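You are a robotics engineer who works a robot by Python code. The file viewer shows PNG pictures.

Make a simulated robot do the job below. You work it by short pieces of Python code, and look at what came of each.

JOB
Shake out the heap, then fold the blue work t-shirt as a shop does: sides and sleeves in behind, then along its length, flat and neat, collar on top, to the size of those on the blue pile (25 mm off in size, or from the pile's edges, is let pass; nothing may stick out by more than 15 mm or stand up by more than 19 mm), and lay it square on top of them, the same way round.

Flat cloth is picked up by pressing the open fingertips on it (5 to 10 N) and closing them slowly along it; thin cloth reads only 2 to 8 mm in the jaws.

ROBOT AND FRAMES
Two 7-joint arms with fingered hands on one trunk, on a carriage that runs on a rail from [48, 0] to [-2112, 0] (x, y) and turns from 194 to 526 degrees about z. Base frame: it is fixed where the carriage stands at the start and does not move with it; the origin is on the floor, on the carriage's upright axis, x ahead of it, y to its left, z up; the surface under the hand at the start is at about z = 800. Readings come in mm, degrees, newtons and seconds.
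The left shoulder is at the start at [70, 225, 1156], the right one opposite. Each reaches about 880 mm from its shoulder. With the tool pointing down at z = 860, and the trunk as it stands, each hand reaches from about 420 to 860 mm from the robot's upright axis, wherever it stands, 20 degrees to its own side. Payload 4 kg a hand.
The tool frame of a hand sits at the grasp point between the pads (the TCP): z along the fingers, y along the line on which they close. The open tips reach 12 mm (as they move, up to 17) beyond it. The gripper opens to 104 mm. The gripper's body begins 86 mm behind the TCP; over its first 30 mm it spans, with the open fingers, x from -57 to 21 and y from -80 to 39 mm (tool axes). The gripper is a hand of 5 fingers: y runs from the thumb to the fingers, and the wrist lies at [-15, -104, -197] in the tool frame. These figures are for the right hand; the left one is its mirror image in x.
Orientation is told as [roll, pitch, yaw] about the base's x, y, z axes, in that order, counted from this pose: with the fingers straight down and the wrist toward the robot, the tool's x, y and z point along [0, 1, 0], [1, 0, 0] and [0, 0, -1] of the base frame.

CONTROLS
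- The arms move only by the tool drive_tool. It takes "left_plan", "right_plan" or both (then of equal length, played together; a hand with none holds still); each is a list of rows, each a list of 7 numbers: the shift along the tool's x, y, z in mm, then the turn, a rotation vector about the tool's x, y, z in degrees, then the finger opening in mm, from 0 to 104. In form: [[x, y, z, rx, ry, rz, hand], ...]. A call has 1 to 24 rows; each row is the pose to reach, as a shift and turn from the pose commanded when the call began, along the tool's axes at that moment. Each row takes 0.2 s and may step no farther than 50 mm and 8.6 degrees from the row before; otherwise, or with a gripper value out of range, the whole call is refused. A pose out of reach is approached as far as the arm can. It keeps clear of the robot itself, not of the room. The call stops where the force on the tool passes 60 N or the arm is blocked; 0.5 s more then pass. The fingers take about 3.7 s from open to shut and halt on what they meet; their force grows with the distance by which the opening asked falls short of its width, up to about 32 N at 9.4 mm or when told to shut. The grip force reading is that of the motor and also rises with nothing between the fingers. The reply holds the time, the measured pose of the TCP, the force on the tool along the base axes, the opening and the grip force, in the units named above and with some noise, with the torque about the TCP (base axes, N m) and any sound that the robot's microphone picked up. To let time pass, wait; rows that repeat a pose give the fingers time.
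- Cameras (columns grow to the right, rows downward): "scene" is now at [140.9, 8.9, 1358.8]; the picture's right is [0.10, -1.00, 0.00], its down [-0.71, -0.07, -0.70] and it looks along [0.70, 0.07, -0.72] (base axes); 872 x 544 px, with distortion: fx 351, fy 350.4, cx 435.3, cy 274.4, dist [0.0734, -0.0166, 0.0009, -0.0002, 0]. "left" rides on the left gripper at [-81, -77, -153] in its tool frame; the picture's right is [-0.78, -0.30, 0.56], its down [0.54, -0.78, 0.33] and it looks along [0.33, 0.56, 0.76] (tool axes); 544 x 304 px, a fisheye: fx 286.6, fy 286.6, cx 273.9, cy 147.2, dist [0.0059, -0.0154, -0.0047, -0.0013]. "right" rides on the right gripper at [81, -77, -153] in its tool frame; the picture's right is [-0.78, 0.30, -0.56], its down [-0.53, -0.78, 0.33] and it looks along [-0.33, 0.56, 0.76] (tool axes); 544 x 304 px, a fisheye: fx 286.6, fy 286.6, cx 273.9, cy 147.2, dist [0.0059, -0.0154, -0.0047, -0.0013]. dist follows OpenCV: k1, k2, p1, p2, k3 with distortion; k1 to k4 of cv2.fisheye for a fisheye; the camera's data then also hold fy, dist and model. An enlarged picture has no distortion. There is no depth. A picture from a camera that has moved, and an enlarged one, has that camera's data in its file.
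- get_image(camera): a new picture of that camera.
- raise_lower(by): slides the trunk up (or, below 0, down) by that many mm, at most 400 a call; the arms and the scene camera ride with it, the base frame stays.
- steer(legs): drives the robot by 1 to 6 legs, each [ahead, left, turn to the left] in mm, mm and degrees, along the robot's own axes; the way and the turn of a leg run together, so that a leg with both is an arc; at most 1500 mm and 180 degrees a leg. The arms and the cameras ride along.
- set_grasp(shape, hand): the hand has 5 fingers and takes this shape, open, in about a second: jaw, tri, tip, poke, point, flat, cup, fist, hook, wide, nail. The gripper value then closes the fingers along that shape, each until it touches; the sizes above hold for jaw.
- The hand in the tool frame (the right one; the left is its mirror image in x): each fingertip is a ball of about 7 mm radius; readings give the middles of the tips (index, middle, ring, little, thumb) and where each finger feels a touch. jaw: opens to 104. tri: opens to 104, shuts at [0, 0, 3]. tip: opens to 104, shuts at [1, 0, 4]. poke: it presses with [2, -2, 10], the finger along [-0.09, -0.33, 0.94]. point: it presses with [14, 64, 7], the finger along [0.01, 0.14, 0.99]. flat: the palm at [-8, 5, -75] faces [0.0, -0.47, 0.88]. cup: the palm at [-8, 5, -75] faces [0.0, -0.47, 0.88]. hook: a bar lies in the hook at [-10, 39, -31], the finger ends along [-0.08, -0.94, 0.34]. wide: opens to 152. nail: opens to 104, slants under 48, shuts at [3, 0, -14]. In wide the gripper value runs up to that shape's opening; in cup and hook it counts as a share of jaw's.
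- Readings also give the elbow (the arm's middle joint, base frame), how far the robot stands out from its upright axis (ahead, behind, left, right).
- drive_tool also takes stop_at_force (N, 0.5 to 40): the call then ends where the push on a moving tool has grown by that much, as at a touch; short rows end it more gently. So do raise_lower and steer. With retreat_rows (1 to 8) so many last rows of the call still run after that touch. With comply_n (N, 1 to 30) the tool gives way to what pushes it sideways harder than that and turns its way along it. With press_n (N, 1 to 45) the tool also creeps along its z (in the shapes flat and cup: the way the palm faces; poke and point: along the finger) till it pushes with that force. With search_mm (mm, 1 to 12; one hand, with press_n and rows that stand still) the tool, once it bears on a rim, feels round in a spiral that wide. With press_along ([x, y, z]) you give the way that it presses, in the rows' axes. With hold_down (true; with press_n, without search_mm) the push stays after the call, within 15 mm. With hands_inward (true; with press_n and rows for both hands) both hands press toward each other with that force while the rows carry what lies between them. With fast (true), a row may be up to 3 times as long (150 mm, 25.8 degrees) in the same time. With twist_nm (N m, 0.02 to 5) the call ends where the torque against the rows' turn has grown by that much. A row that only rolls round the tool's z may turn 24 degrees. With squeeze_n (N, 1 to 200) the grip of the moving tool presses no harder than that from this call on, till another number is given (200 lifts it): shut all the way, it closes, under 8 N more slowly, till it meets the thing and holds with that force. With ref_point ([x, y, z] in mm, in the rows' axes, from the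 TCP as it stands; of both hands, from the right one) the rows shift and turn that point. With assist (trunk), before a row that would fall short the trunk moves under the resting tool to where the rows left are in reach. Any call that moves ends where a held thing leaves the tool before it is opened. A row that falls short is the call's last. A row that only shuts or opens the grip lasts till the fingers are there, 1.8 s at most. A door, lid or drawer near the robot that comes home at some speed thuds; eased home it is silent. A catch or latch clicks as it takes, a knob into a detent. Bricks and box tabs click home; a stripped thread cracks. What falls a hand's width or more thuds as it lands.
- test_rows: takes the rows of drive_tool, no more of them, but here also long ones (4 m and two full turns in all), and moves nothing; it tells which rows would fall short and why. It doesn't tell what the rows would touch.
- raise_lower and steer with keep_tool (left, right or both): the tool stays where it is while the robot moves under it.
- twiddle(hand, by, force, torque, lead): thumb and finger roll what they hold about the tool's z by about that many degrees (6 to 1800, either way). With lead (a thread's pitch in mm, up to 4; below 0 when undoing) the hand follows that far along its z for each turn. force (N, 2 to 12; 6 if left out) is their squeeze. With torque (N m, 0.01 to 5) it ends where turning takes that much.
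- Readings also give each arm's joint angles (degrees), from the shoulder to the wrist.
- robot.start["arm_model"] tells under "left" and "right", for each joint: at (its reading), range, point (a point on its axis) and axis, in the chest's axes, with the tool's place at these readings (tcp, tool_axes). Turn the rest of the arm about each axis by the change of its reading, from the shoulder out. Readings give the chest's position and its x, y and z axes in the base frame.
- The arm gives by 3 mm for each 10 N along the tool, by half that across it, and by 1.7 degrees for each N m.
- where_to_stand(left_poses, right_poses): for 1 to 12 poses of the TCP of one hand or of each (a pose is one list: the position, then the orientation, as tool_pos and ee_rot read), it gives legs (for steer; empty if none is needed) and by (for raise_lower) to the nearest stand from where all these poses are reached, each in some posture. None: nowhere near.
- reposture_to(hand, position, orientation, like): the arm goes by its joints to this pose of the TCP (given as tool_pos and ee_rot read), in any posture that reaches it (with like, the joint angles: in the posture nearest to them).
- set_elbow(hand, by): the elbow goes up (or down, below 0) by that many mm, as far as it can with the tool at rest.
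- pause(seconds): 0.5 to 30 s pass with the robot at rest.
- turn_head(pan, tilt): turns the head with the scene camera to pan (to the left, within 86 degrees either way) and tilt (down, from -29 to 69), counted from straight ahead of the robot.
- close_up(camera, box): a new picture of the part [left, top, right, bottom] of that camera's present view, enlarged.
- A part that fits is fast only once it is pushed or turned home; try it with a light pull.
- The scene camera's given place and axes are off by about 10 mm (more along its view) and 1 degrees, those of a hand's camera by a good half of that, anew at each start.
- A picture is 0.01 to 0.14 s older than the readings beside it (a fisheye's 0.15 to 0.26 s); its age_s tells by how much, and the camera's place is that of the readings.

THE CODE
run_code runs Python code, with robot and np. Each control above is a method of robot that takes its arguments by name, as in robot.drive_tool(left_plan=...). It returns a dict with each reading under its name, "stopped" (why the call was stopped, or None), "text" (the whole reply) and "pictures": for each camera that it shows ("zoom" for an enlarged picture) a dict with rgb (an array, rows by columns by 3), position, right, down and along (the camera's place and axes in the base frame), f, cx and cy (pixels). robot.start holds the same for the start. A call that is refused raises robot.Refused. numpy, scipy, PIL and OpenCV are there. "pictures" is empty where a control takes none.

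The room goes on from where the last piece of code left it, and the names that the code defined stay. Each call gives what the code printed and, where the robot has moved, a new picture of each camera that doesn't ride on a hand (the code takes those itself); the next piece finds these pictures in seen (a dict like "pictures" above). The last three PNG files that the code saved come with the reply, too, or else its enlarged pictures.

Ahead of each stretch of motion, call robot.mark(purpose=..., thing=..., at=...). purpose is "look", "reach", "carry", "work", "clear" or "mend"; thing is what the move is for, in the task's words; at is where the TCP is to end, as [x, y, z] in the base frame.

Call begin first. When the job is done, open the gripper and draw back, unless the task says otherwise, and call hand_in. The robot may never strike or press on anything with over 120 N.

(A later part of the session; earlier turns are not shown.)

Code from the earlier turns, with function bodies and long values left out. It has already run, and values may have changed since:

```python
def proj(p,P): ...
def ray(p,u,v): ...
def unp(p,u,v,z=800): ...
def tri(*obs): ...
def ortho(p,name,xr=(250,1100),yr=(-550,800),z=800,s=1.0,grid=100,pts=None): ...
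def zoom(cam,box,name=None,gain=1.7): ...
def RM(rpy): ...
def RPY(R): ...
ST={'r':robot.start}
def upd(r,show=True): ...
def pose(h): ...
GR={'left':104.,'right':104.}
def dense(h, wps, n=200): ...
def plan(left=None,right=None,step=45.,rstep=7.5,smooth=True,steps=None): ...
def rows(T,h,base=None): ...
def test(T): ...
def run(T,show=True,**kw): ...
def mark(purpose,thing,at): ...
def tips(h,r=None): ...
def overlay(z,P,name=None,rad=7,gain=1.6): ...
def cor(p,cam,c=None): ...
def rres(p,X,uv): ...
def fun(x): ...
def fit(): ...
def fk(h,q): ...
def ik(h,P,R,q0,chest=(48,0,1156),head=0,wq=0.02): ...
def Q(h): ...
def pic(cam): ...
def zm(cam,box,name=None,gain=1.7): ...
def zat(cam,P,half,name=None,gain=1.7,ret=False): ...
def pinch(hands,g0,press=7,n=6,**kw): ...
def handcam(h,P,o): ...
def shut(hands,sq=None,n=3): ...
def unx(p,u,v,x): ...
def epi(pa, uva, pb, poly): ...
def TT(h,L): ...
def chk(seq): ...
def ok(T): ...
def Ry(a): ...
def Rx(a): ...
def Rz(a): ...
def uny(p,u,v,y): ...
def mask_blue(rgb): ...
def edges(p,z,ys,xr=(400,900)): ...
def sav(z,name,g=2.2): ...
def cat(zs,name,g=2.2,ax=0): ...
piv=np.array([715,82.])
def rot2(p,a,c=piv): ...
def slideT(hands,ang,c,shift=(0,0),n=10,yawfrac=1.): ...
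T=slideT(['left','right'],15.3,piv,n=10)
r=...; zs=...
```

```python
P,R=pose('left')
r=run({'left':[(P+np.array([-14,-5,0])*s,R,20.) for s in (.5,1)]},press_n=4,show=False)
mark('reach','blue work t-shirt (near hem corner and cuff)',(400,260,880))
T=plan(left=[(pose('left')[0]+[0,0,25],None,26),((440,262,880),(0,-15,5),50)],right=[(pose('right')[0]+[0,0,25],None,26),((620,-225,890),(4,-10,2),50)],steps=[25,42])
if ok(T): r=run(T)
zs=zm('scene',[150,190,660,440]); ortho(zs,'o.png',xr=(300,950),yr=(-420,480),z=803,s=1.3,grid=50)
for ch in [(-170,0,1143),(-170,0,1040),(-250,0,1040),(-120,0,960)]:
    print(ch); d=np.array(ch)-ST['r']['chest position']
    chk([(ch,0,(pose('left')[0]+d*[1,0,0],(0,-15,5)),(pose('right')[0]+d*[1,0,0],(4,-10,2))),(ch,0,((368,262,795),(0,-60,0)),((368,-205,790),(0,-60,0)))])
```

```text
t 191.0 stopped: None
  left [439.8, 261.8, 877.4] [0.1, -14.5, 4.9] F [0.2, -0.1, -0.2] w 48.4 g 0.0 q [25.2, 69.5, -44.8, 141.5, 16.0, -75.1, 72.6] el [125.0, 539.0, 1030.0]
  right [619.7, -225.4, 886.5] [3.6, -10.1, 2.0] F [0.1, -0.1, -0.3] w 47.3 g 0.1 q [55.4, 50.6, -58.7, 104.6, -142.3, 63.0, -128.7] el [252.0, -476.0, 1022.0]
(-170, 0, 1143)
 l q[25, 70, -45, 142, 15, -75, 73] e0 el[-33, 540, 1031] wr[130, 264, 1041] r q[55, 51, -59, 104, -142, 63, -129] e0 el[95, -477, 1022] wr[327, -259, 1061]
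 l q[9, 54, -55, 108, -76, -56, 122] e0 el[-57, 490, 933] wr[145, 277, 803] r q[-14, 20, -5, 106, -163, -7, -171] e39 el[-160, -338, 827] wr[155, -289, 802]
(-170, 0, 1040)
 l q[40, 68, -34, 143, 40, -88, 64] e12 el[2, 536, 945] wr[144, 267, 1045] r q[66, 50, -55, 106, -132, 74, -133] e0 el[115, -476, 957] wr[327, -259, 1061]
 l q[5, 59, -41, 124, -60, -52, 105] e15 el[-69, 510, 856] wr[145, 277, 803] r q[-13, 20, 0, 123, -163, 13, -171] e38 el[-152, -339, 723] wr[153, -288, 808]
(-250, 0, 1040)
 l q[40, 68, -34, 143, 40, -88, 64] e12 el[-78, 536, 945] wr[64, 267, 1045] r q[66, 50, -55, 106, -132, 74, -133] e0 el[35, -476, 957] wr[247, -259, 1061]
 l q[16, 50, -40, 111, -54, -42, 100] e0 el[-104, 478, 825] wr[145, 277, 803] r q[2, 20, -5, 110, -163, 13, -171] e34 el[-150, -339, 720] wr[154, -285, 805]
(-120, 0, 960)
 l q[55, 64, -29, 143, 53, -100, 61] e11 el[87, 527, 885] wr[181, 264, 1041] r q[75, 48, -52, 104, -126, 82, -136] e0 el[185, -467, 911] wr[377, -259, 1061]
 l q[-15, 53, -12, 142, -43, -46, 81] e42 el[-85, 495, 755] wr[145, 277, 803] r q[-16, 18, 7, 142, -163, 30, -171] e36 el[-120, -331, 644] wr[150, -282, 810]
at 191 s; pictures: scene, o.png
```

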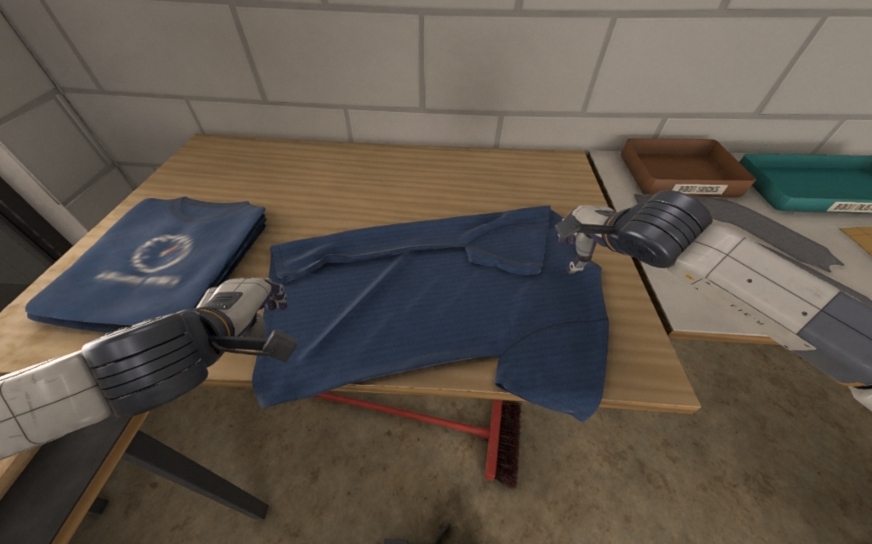

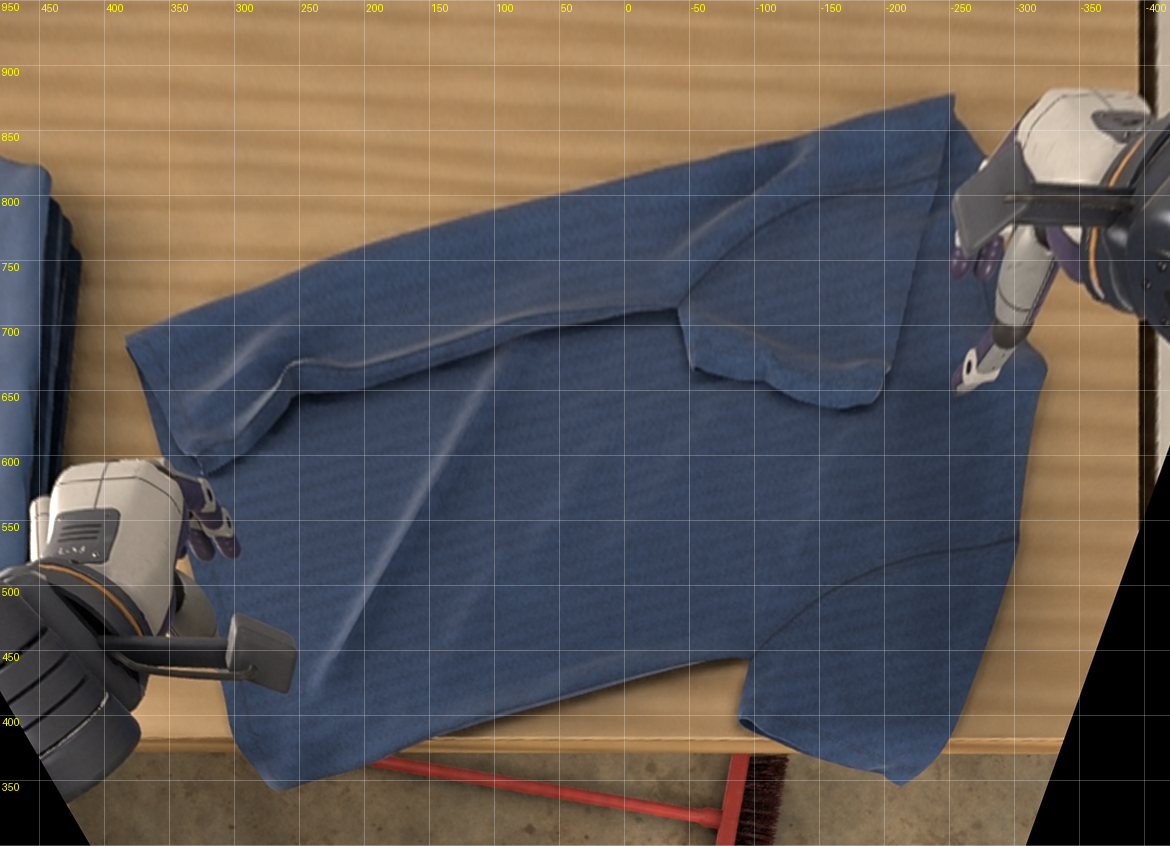

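```python
ch=(-203,0,1143)
q0,e,_,_=ik('right',(340,-230,970),(4,-15,2),Q('right'),ch); print(q0.round(),e)
q1,e,_,_=ik('right',(300,-215,930),(0,-30,0),np.array([25,60,-45,125,10,-55,60.]),ch); print(q1.round(),e)
for s in np.linspace(0,1,9):
    p,R,pp=fk('right',q0*(1-s)+q1*s); print((p+ch).round(),'cam',(p+ch+R@[81,-77,-153]).round(),'el',(pp[3]+ch).round())
q=q1
for P,o in [((320,-205,830),(0,-50,0)),((366,-205,790),(0,-62,5)),((450,-200,950),(0,-30,10)),((560,-180,970),(0,-5,12))]:
    q,e,er,pp=ik('right',P,o,q,ch); print(q.round(),round(e),pp[3].round(),pp[5].round())
```

```text
[  56.   63.  -53.  128. -140.   71. -120.] 0.0029916275527568175
[ 26.  58. -42. 140.   2. -74.  66.] 0.0027128213802929788
[ 340. -230.  970.] cam [ 222. -164. 1103.] el [  12. -522. 1061.]
[ 294. -120.  984.] cam [ 215. -159. 1151.] el [  10. -520. 1049.]
[ 252.  -53. 1046.] cam [ 232. -191. 1174.] el [   6. -518. 1038.]
[ 243.  -41. 1122.] cam [ 258. -228. 1147.] el [   1. -516. 1027.]
[ 270.  -72. 1169.] cam [ 263. -240. 1082.] el [  -5. -514. 1016.]
[ 312. -122. 1163.] cam [ 236. -218. 1019.] el [ -11. -512. 1006.]
[ 342. -168. 1106.] cam [ 191. -178.  992.] el [ -19. -510.  995.]
[ 340. -199. 1020.] cam [ 160. -144. 1004.] el [ -27. -508.  986.]
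[ 300. -215.  930.] cam [ 157. -134. 1024.] el [ -36. -506.  976.]
[ 11.  52. -54. 122. -52. -58.  95.] 0 [ -78. -481.  926.] [ 102. -220.  877.]
[ 16.  47. -60. 101. -79. -53. 122.] 0 [ -54. -460.  910.] [ 145. -239.  790.]
[ 62.  55. -69. 111.  20. -50.  63.] 0 [  59. -491. 1051.] [ 266. -248. 1069.]
[ 78.  28. -63.  65.  56. -65.  22.] 0 [ 170. -370. 1087.] [ 445. -220. 1157.]
at 191 s; pictures: none, as the robot has not moved
```

```python
Ea=zm('scene',[235,365,335,420]); Ca=zm('scene',[520,375,620,430])
mark('reach','blue work t-shirt (cuff)',(300,-215,930))
r=upd(robot.steer(legs=[[-195,0,0]]),False); print(r['robot x, y, heading'])
r=run(plan(left=[((300,262,870),(0,-42,0),56)],right=[((340,-230,965),(4,-15,2),56)],step=40),show=True)
r=upd(robot.reposture_to(hand='right',position=[305,-210,890],orientation=[0,-42,0],like=[20,56,-48,130,-20,-62,80]))
Eb=zat('scene',(355,262,790),55); Cb=zat('scene',(355,-205,790),55)
El=zat('left',(355,262,790),60); Cr=zat('right',(355,-205,790),60)
cat([Ea,Eb],'a.png'); cat([Ca,Cb],'b.png'); cat([El,Cr],'c.png',1.8,1)
```

```text
[-212.7, 2.8, 0.4]
t 194.5 stopped: None
  left [299.8, 262.0, 870.2] [-0.2, -42.0, 0.0] F [0.2, 0.1, 0.0] w 55.2 g 0.0 q [11.1, 65.0, -45.3, 130.9, -30.8, -54.5, 89.7] el [-104.0, 529.0, 993.0]
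  right [339.7, -230.3, 964.6] [4.0, -15.0, 2.0] F [0.2, -0.2, -0.2] w 54.6 g 0.1 q [55.7, 63.3, -53.5, 126.6, -140.4, 70.2, -120.4] el [6.0, -519.0, 1059.0]
t 199.1 stopped: None
  left [299.5, 262.0, 869.9] [-0.2, -42.0, 0.1] F [0.0, -0.2, 0.1] w 55.2 g 0.0 q [11.1, 64.9, -45.4, 130.8, -30.9, -54.5, 89.7] el [-104.0, 528.0, 993.0]
  right [304.4, -209.5, 889.6] [0.1, -41.8, 0.0] F [0.1, 0.0, -0.1] w 54.6 g 0.1 q [14.7, 55.9, -46.0, 133.9, -26.8, -62.6, 78.3] el [-74.0, -497.0, 952.0]
at 199 s; pictures: scene, a.png, b.png, c.png
```

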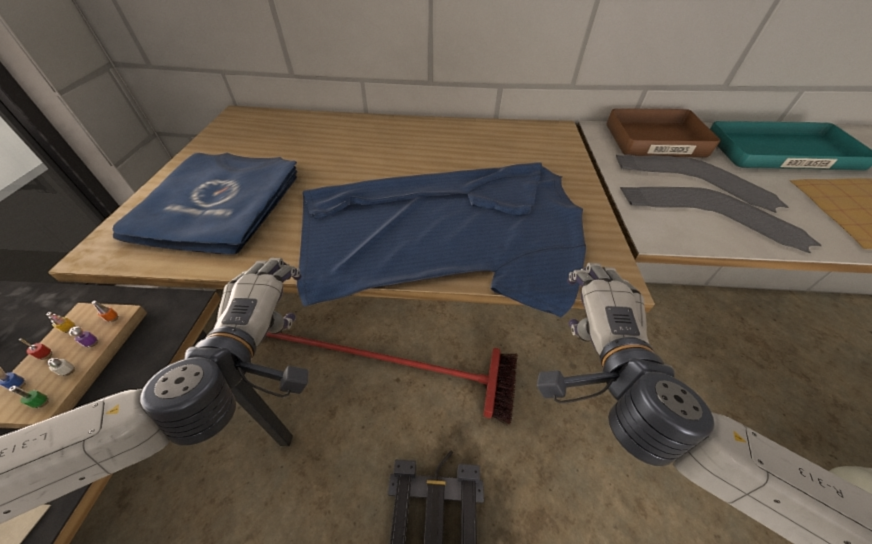

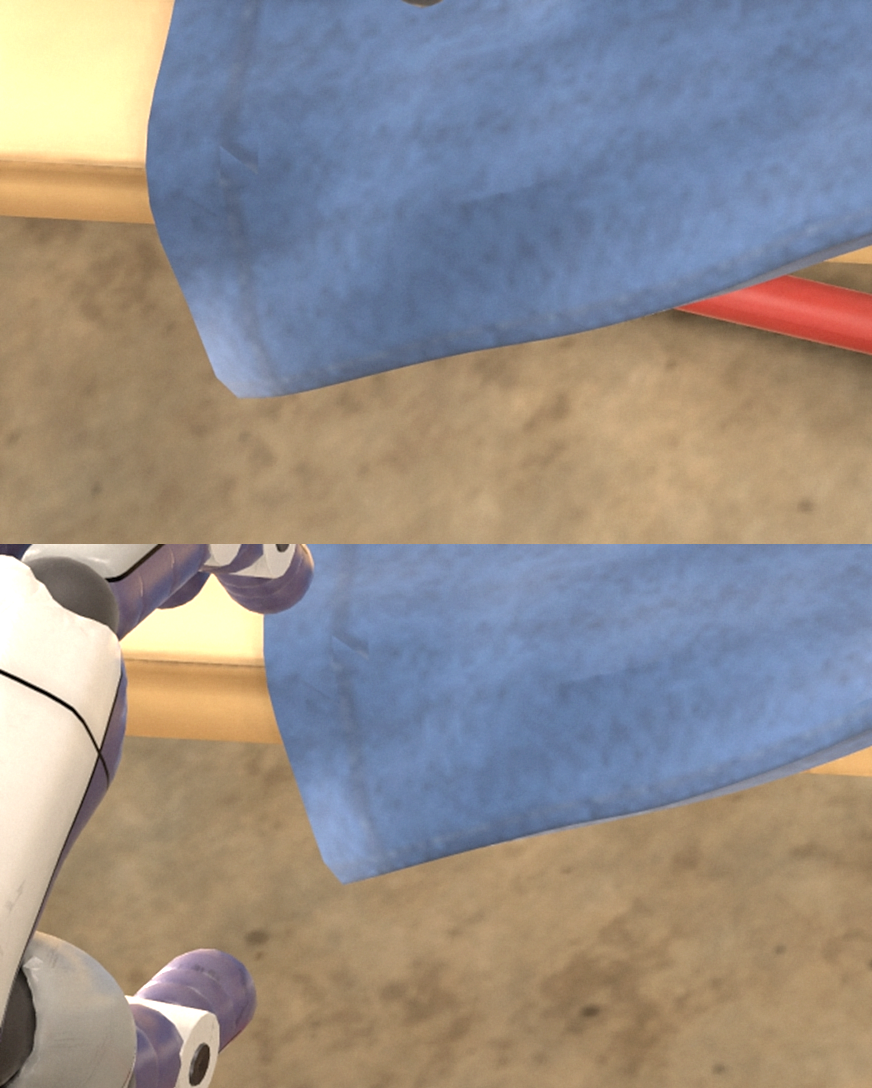

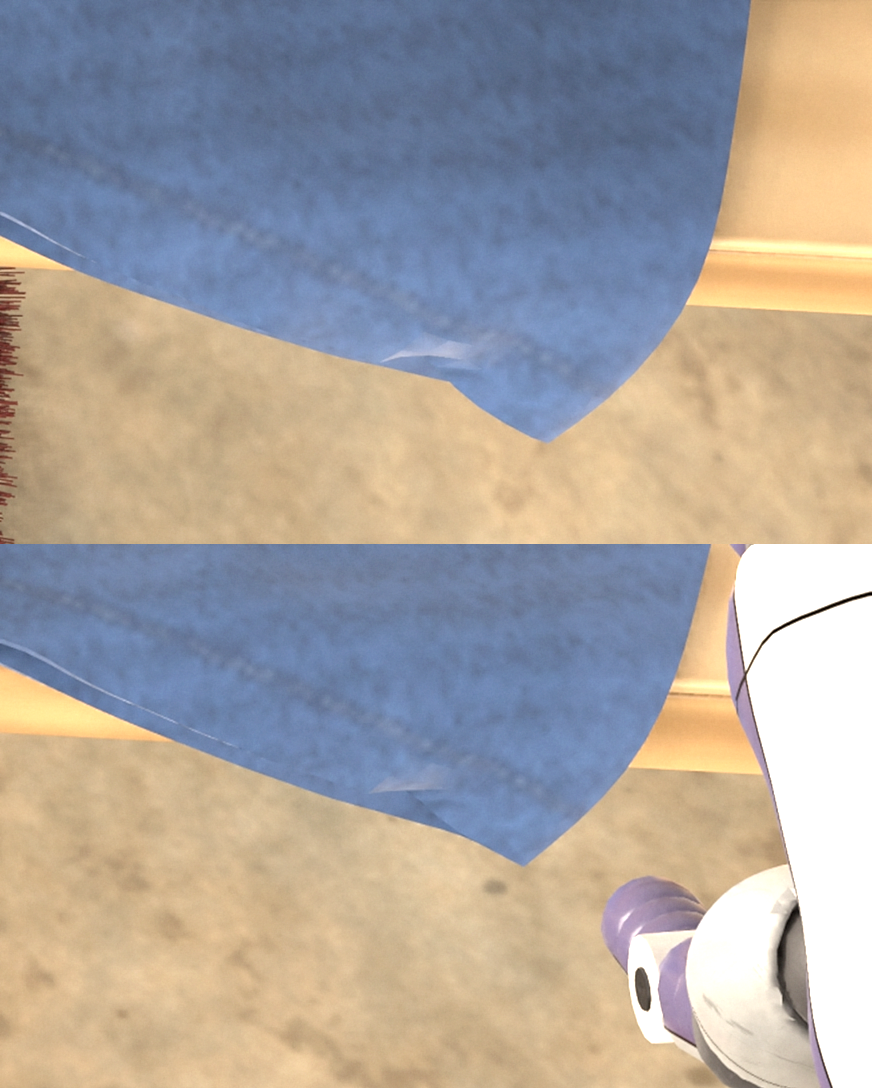

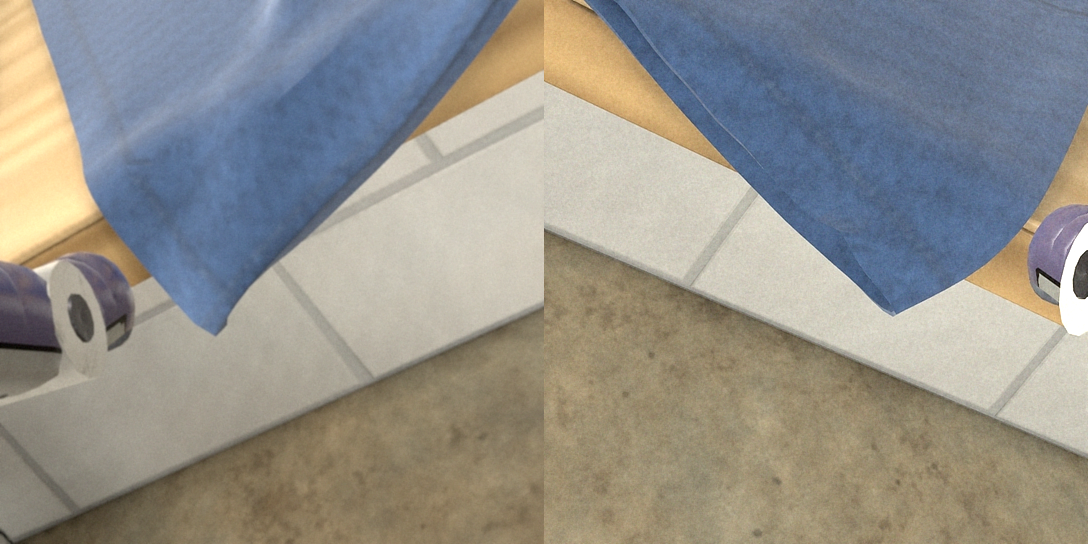

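```python
print('hem tip',*tri((Eb,343,338),(El,216,335)),*tri((Ea,240,397),(Eb,343,338)))
for uv in [(88,185),(140,270),(180,310)]: print(' hem edge',epi(El,uv,Eb,[(265,70),(268,140),(283,205),(325,318),(343,338)]))
for uv in [(260,275),(340,195),(430,110)]: print(' side edge',epi(El,uv,Eb,[(343,338),(520,298),(700,260),(870,200)]))
print('cuff tip',*tri((Cb,527,321),(Cr,351,316)),*tri((Ca,548,442),(Cb,527,321)))
for uv in [(420,283),(480,232),(525,160)]: print(' top edge',epi(Cr,uv,Cb,[(527,321),(590,268),(635,218),(675,135),(710,0)]))
for uv in [(280,250),(180,165),(100,75)]: print(' cuff edge',epi(Cr,uv,Cb,[(527,321),(440,288),(300,245),(170,197),(0,120)]))
```

```text
hem tip [352.68 283.33 770.26] [0.3, 0.3] [355.01 285.26 767.03] [0.0, 0.0]
 hem edge (array([361., 287., 820.]), np.float64(0.1))
 hem edge (array([369., 295., 787.]), np.float64(0.1))
 hem edge (array([358., 289., 778.]), np.float64(0.5))
 side edge (array([351., 263., 781.]), np.float64(0.6))
 side edge (array([355., 235., 788.]), np.float64(1.2))
 side edge (array([362., 207., 792.]), np.float64(1.0))
cuff tip [ 356.3  -227.    773.62] [0.8, 0.8] [ 356.11 -225.62  773.99] [0.4, 0.4]
 top edge (array([ 380., -250.,  773.]), np.float64(0.6))
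 top edge (array([ 389., -259.,  791.]), np.float64(15.6))
 top edge (array([ 350., -234.,  841.]), np.float64(7.4))
 cuff edge (array([ 362., -203.,  778.]), np.float64(0.6))
 cuff edge (array([ 371., -171.,  781.]), np.float64(0.9))
 cuff edge (array([ 375., -142.,  792.]), np.float64(0.9))
at 199 s; pictures: none, as the robot has not moved
```

```python
T=plan(left=[((315,262,800),(0,-72,3),56),((358,262,787),(0,-80,5),56),((370,262,805),None,56)],
       right=[((318,-210,800),(0,-72,3),56),((360,-210,788),(0,-80,5),56),((370,-210,805),None,56)],steps=[35,22,12],rstep=7.5)
chk([(ST['r']['chest position'],0.4,((358,262,787),(0,-80,5)),((360,-210,788),(0,-80,5)))])
if ok(T):
    mark('reach','blue work t-shirt (near hem corner and cuff)',(370,262,805))
    r=run(T); print(tips('left').round(),tips('right').round())
    El=zat('left',(362,262,795),60); Cr=zat('right',(362,-210,795),60); cat([El,Cr],'c.png',1.8,1)
```

```text
l q[14, 39, -57, 84, -100, -70, 138] e0 el[-72, 429, 882] wr[145, 259, 718] r q[16, 40, -61, 84, -104, -67, 143] e0 el[-55, -427, 885] wr[150, -243, 719]
t 202.0 stopped: None
  left [370.8, 262.3, 805.6] [0.6, -80.3, 4.5] F [-0.1, 0.1, 0.1] w 55.2 g 0.0 q [12.0, 38.2, -51.0, 86.2, -102.3, -64.9, 136.4] el [-78.0, 425.0, 876.0]
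  right [370.3, -210.5, 805.2] [-1.5, -80.1, 6.2] F [-0.3, 0.4, -0.1] w 54.9 g 0.2 q [12.6, 38.2, -52.6, 86.8, -107.9, -60.7, 142.0] el [-67.0, -421.0, 876.0]
[[381. 257. 839.]
 [380. 275. 839.]
 [374. 290. 840.]
 [361. 305. 844.]
 [368. 262. 770.]] [[ 379. -204.  838.]
 [ 380. -221.  838.]
 [ 378. -238.  840.]
 [ 368. -254.  844.]
 [ 367. -212.  770.]]
at 202 s; pictures: scene, c.png
```

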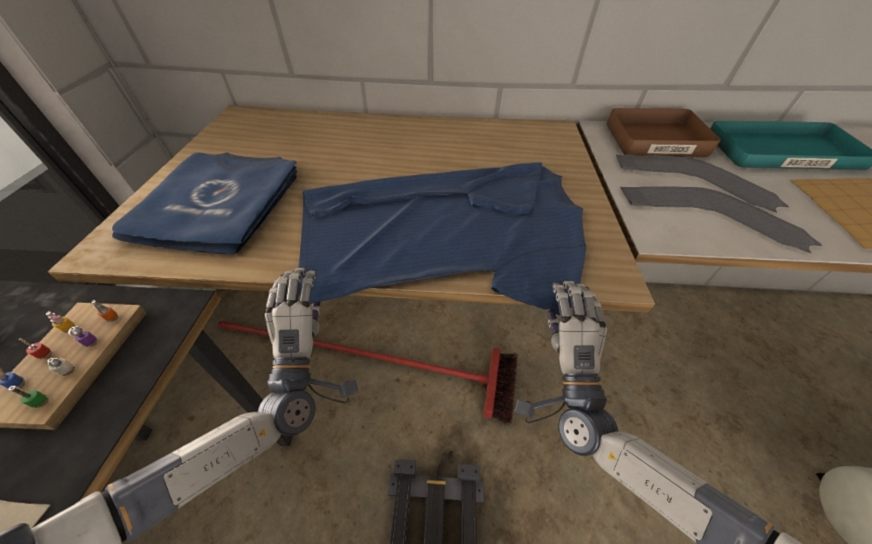

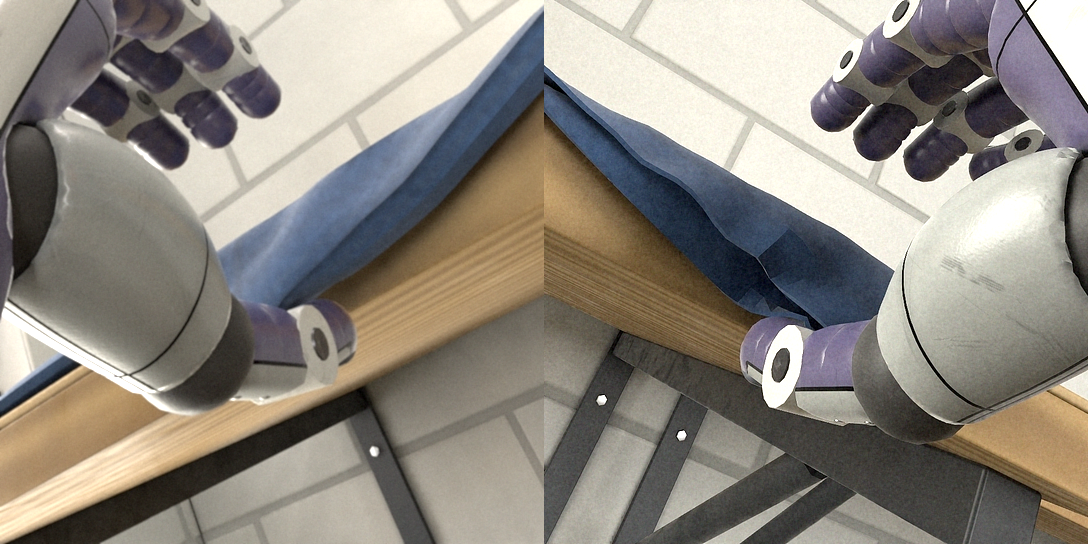

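```python
r=shut(['left','right'],22,3); print(r['left_fingertips'],r['right_fingertips'])
El=zat('left',(366,262,803),50); Cr=zat('right',(366,-210,803),50); cat([El,Cr],'c.png',1.8,1)
zs=zm('scene',[270,150,620,330]); ortho(zs,'o.png',xr=(300,950),yr=(-420,480),z=803,s=1.3,grid=50)
```

```text
t 205.4 stopped: None
  left [370.4, 262.3, 805.8] [0.4, -80.3, 4.7] F [-0.3, 0.2, 0.4] w 0.0 g 21.7 q [12.0, 38.2, -51.0, 86.2, -102.3, -64.9, 136.4] el [-78.0, 425.0, 876.0]
  right [369.4, -210.5, 806.0] [-1.7, -80.2, 6.4] F [-1.5, 0.6, 2.6] w 0.0 g 22.0 q [12.5, 38.2, -52.6, 86.9, -107.9, -60.7, 141.9] el [-68.0, -421.0, 876.0]
[[-9.1, 5.5, 5.3], [12.1, 3.9, 4.5], [27.6, -0.5, -0.6], [41.8, 1.7, -13.2], [-0.8, -6.3, 4.5]] [[7.3, 3.1, 4.6], [-13.1, 1.0, 4.1], [-28.3, -1.2, -0.2], [-43.0, 2.2, -12.2], [0.9, -9.8, 2.5]]
at 206 s; pictures: scene, c.png, o.png
```

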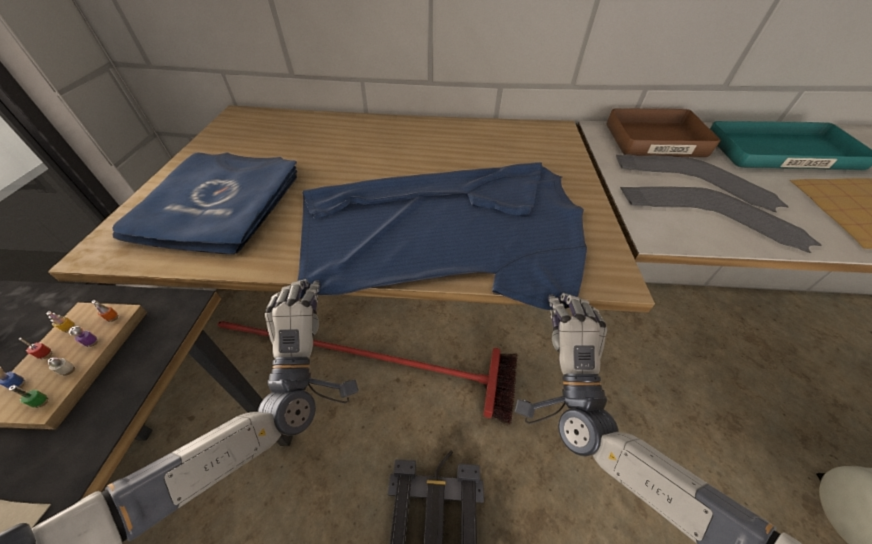

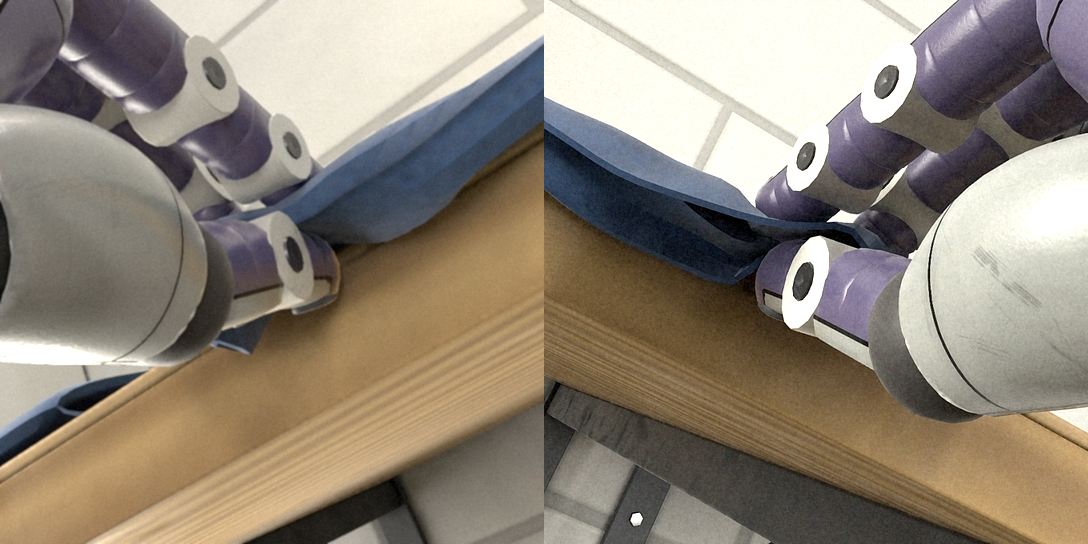

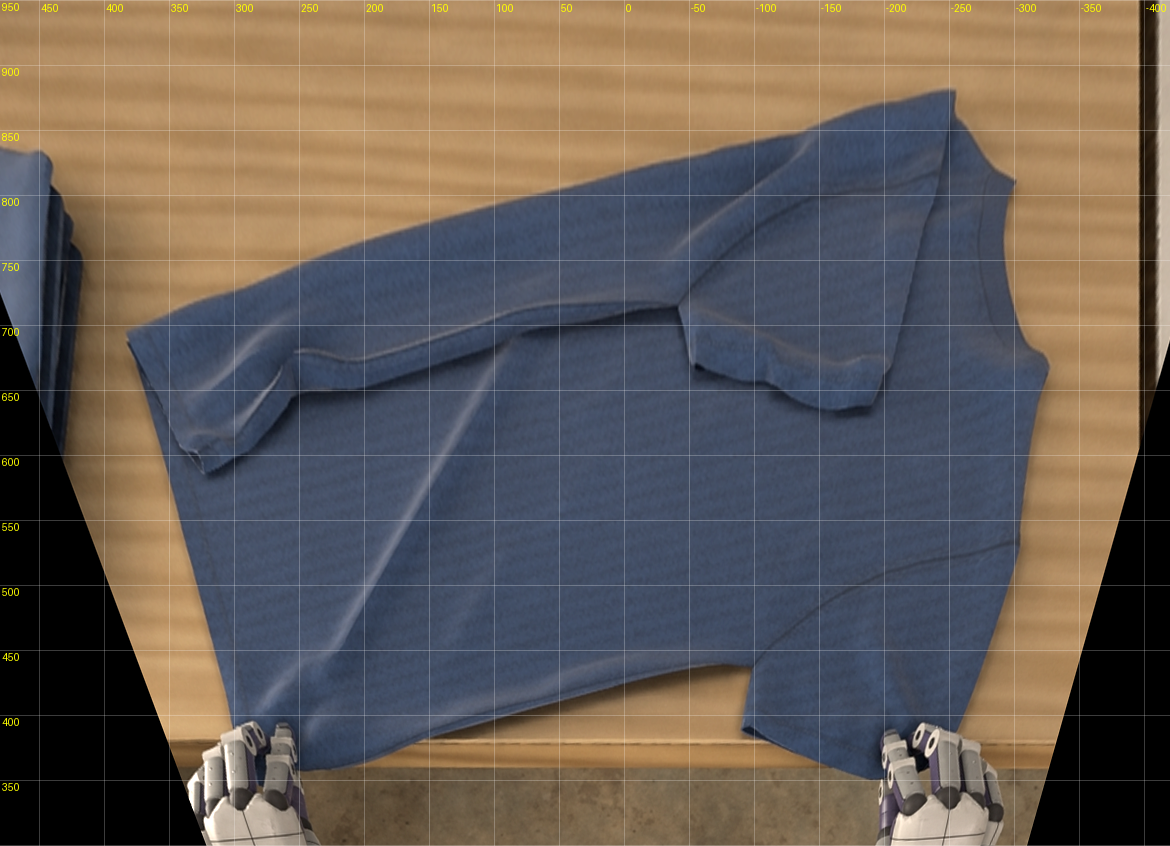

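```python
phi=14.5; u_=np.array([np.cos(np.radians(phi)),np.sin(np.radians(phi))]); v_=np.array([-u_[1],u_[0]])
def W(t,s,z,pitch,yaw=phi,g=0): return (np.r_[u_*t+v_*s,z],(0,pitch,yaw),g)
T=plan(left=[W(426,163,828,-70,6),W(455,166,866,-45,8),W(500,167,884,-18,8)],right=[W(311,-296,850,-70,8),W(378,-296,942,-45,11),W(495,-296,993,-18,14)],step=30,rstep=6.5)
if ok(T):
    mark('work','blue work t-shirt (fold the near side and sleeve in)',W(700,-296,832,10)[0])
    r=run(T)
    if not r['stopped']:
        r=upd(robot.steer(legs=[[205,0,0]],keep_tool='both')); print(r['robot x, y, heading'])
```

```text
t 212.2 stopped: None
  left [443.0, 286.8, 882.9] [0.2, -17.7, 7.9] F [0.2, -0.2, -0.2] w 0.0 g 21.9 q [44.2, 47.3, -46.1, 102.5, 20.7, -65.5, 52.9] el [30.0, 468.0, 982.0]
  right [554.3, -163.1, 992.5] [0.2, -18.1, 14.1] F [-0.1, 0.2, -0.4] w 0.0 g 21.9 q [78.5, 34.9, -70.0, 76.3, 51.3, -51.1, 32.2] el [145.0, -401.0, 1094.0]
t 217.2 stopped: None
  left [444.6, 286.7, 883.3] [0.2, -17.8, 8.0] F [-0.1, -0.4, -0.2] w 0.0 g 22.1 q [20.2, 73.3, -41.5, 142.1, 11.7, -72.6, 76.7] el [109.0, 548.0, 1046.0]
  right [556.2, -163.2, 992.3] [0.3, -17.9, 14.2] F [0.0, 0.2, -0.1] w 0.0 g 21.8 q [72.4, 57.1, -68.7, 125.2, 41.4, -67.2, 57.6] el [261.0, -497.0, 1091.0]
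[-6.2, -1.5, 0.7]
at 217 s; pictures: scene
```

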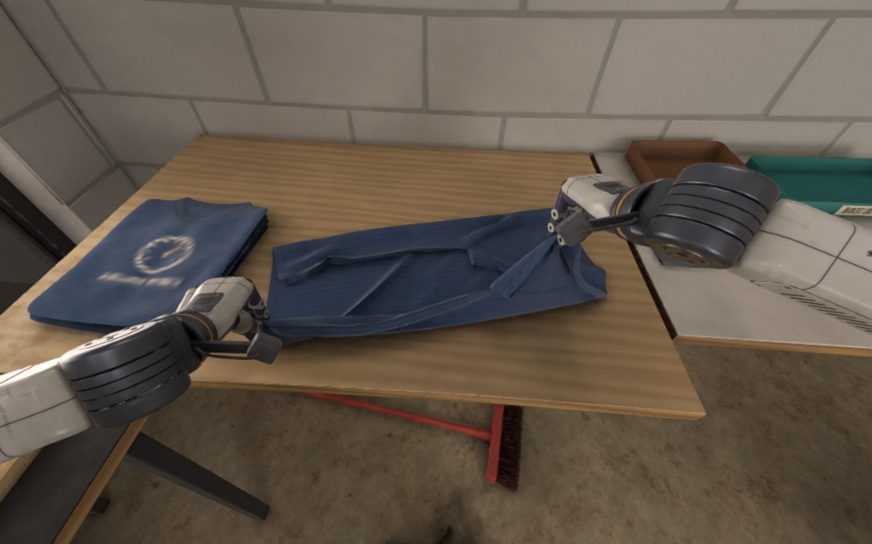

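```python
T=plan(left=[W(543,167,870,2,8),W(570,167,843,12,8),W(578,167,825,16,8)],right=[W(608,-296,962,-4),W(680,-296,885,5),W(698,-296,833,8)],steps=[32,28,18],rstep=6.5)
if ok(T):
    r=run(T)
    zs=zm('scene',[230,190,640,370]); ortho(zs,'o.png',xr=(350,920),yr=(-400,450),z=808,s=1.4,grid=50)
    El=zat('left',pose('left')[0]+[-20,-10,-15],90); Cr=zat('right',pose('right')[0]+[-30,0,-15],100); cat([El,Cr],'c.png',1.8,1)
```

```text
t 220.9 stopped: None
  left [517.4, 307.2, 825.2] [0.1, 15.7, 8.0] F [0.0, -0.1, 0.6] w 0.0 g 22.0 q [41.3, 54.1, -43.8, 105.9, 50.3, -85.1, 45.1] el [208.0, 495.0, 996.0]
  right [749.2, -111.8, 832.8] [0.1, 7.8, 14.6] F [-0.2, -0.2, 0.5] w 0.0 g 22.1 q [74.5, 13.9, -73.2, 44.0, 62.4, -59.8, 16.5] el [390.0, -283.0, 1060.0]
at 221 s; pictures: scene, o.png, c.png
```

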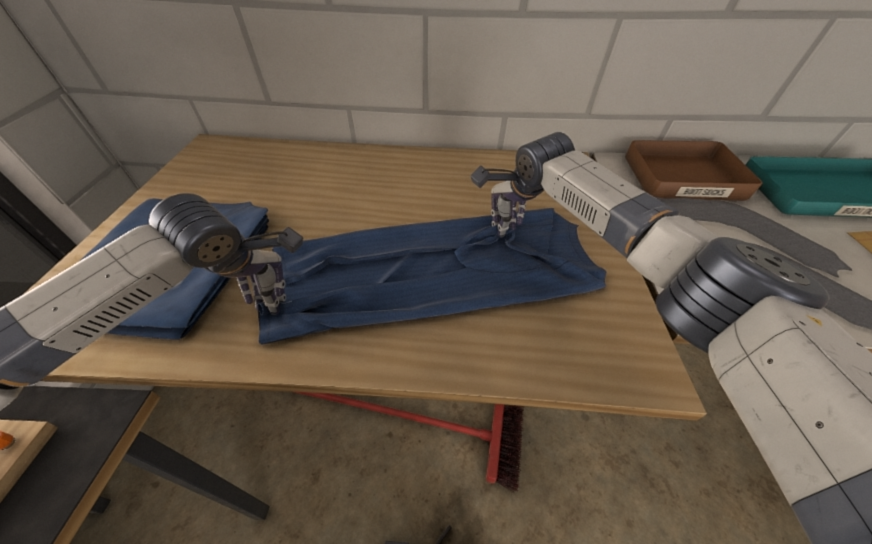

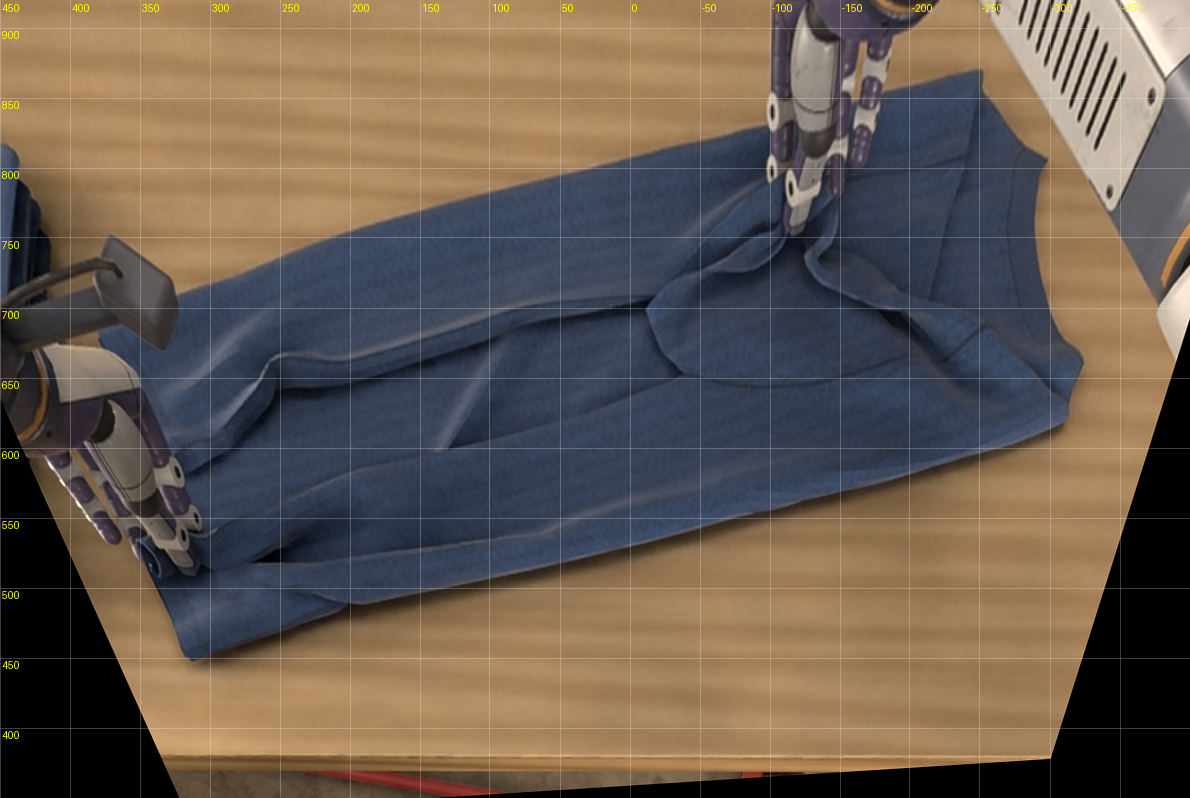

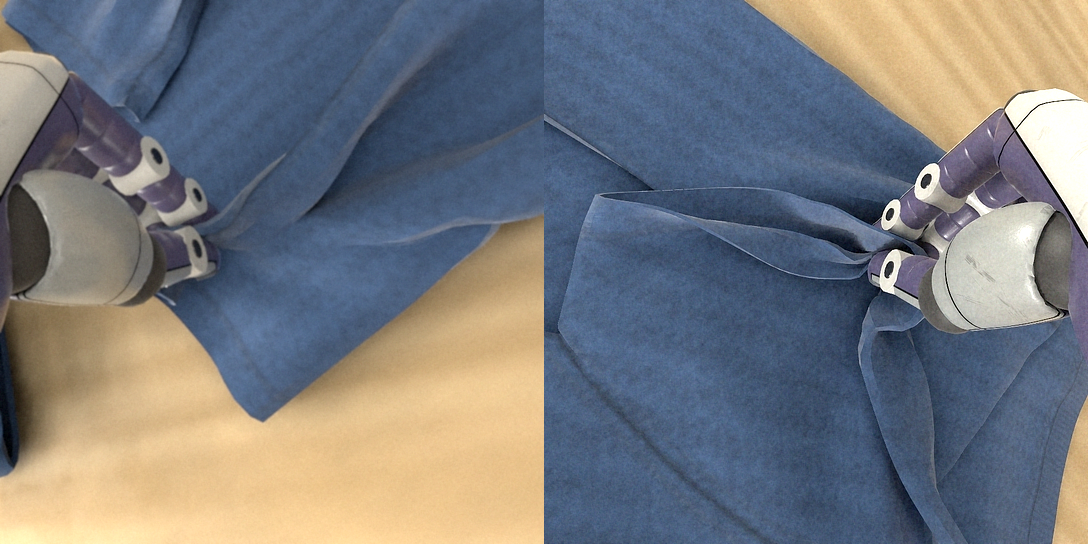

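```python
T=plan(left=[W(556,165,858,8,8),W(505,164,882,-8,8),W(535,164,866,6,8),W(557,164,840,18,8),W(563,164,826,24,8)],
       right=[W(648,-297,925,2),W(510,-298,988,-10),W(600,-298,945,2),W(660,-298,875,12),W(675,-298,835,16)],steps=[35,40,35,28,18],rstep=6.5)
if ok(T):
    mark('mend','blue work t-shirt (lay the near fold wider)',W(675,-298,835,16)[0])
    r=run(T)
    zs=zm('scene',[230,190,640,370]); ortho(zs,'o.png',xr=(350,920),yr=(-400,450),z=808,s=1.4,grid=50)
    El=zat('left',pose('left')[0]+[-20,-10,-15],90); Cr=zat('right',pose('right')[0]+[-30,0,-15],100); cat([El,Cr],'c.png',1.8,1)
```

```text
t 225.0 stopped: None
  left [504.2, 299.6, 826.2] [-0.1, 24.1, 8.1] F [0.2, -0.1, 0.6] w 0.0 g 21.8 q [44.3, 51.7, -44.7, 102.2, 56.2, -91.7, 43.6] el [223.0, 486.0, 996.0]
  right [727.8, -119.2, 835.6] [-0.4, 16.2, 14.5] F [0.0, -0.2, 0.3] w 0.0 g 22.3 q [76.3, 12.0, -73.5, 40.1, 65.9, -68.1, 13.5] el [394.0, -272.0, 1070.0]
at 225 s; pictures: scene, o.png, c.png
```

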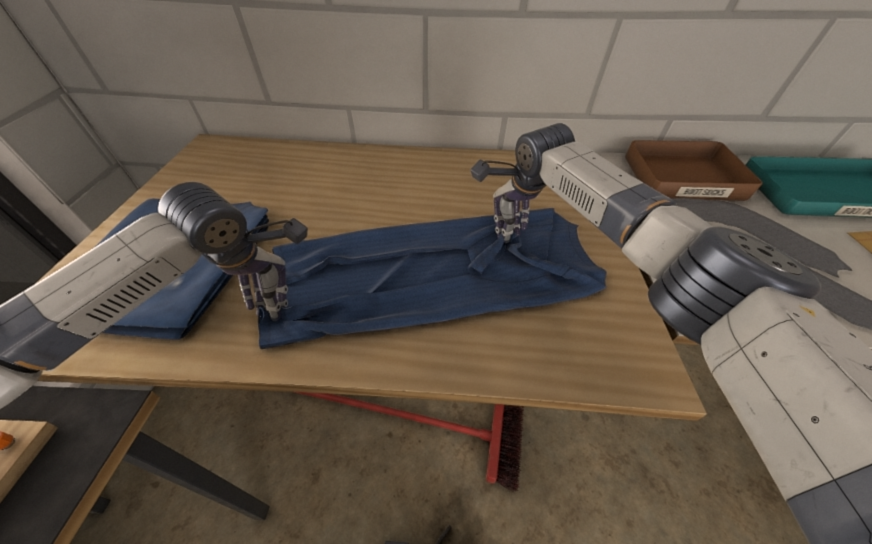

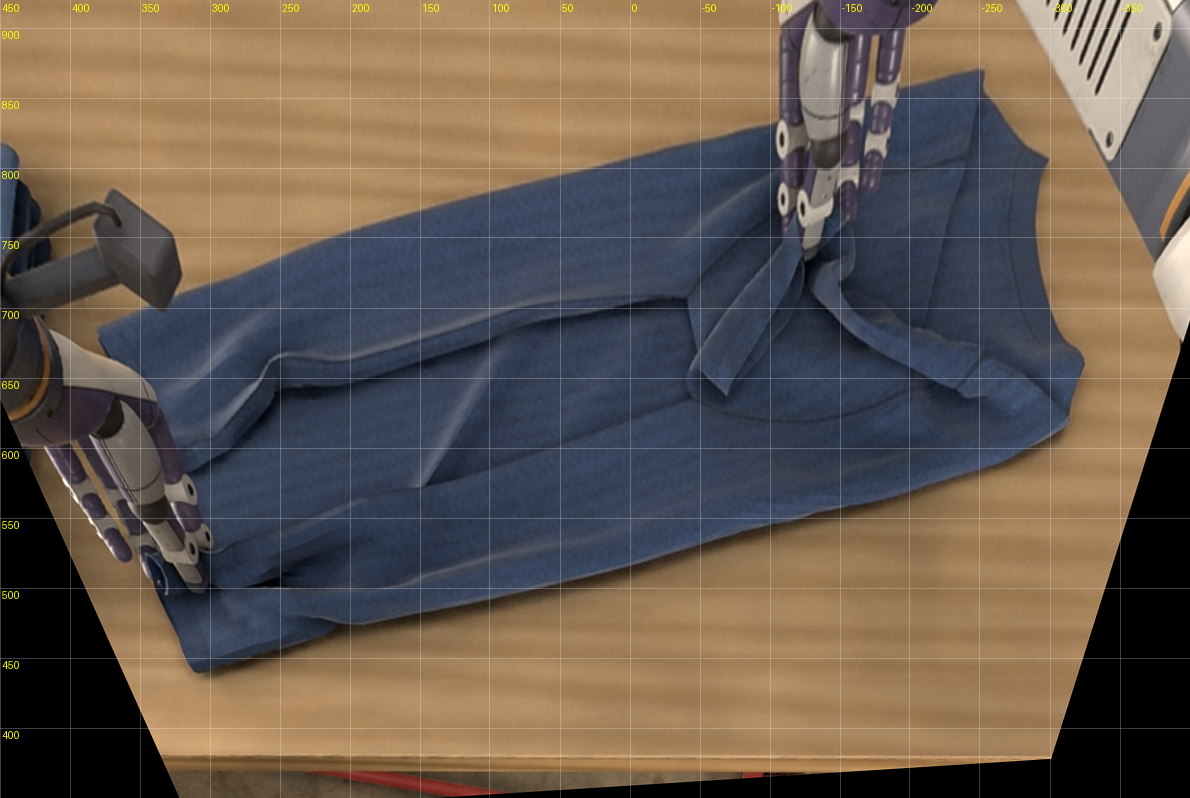

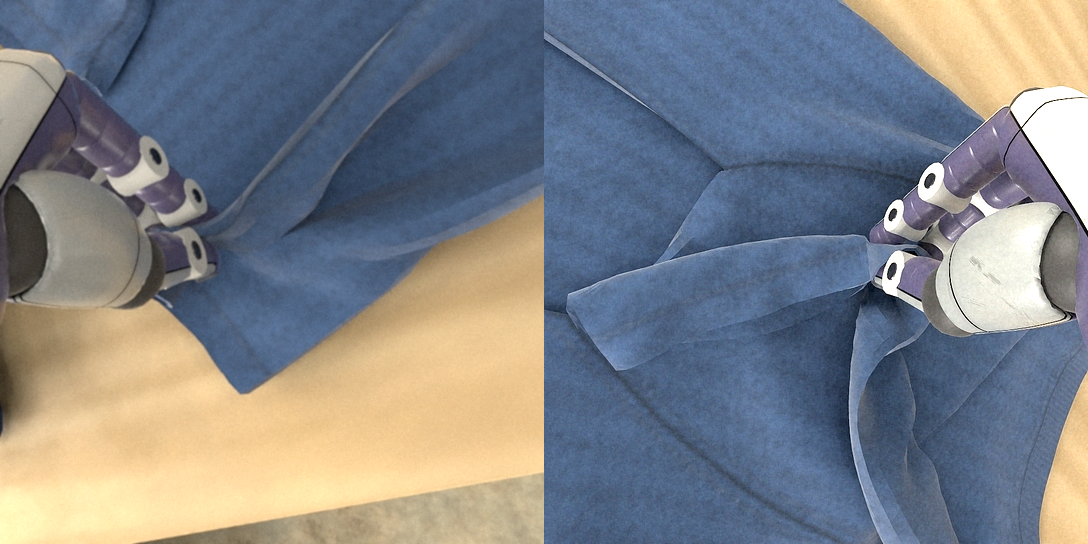

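```python
mark('clear','blue work t-shirt (let the near side go)',W(720,-298,890,5)[0])
r=robot.drive_tool(left_plan=[[0,0,0,0,0,0,30.]],right_plan=[[0,0,0,0,0,0,30.]]); upd(r,False); GR.update(left=30.,right=30.)
T=plan(left=[W(585,164,826,10,8,30),W(625,164,826,0,8,30),W(630,150,900,0,8,40)],
       right=[W(700,-298,832,6,phi,30),W(742,-298,832,-2,phi,30),W(720,-298,905,0,phi,40)],steps=[14,14,30],rstep=6.5)
if ok(T):
    r=run(T)
    zs=zm('scene',[230,190,640,370]); ortho(zs,'o.png',xr=(350,920),yr=(-400,450),z=808,s=1.4,grid=50)
    El=zat('left',(520,280,810),110); Cr=zat('right',(700,-130,815),130); cat([El,Cr],'c.png',1.8,1)
    Zs=zat('scene',(690,-150,815),100,'a.png',2.2)
```

```text
t 228.5 stopped: None
  left [571.7, 302.9, 899.8] [-0.1, -0.2, 7.9] F [0.1, 0.1, -0.4] w 40.6 g 0.1 q [46.6, 53.6, -42.1, 109.3, 42.3, -81.8, 47.2] el [223.0, 494.0, 1009.0]
  right [772.4, -107.6, 905.4] [0.3, -0.2, 14.2] F [-0.2, 0.1, 0.0] w 40.0 g 0.0 q [79.6, 16.9, -74.3, 49.9, 62.1, -57.8, 20.9] el [392.0, -301.0, 1090.0]
at 229 s; pictures: scene, o.png, c.png, a.png
```

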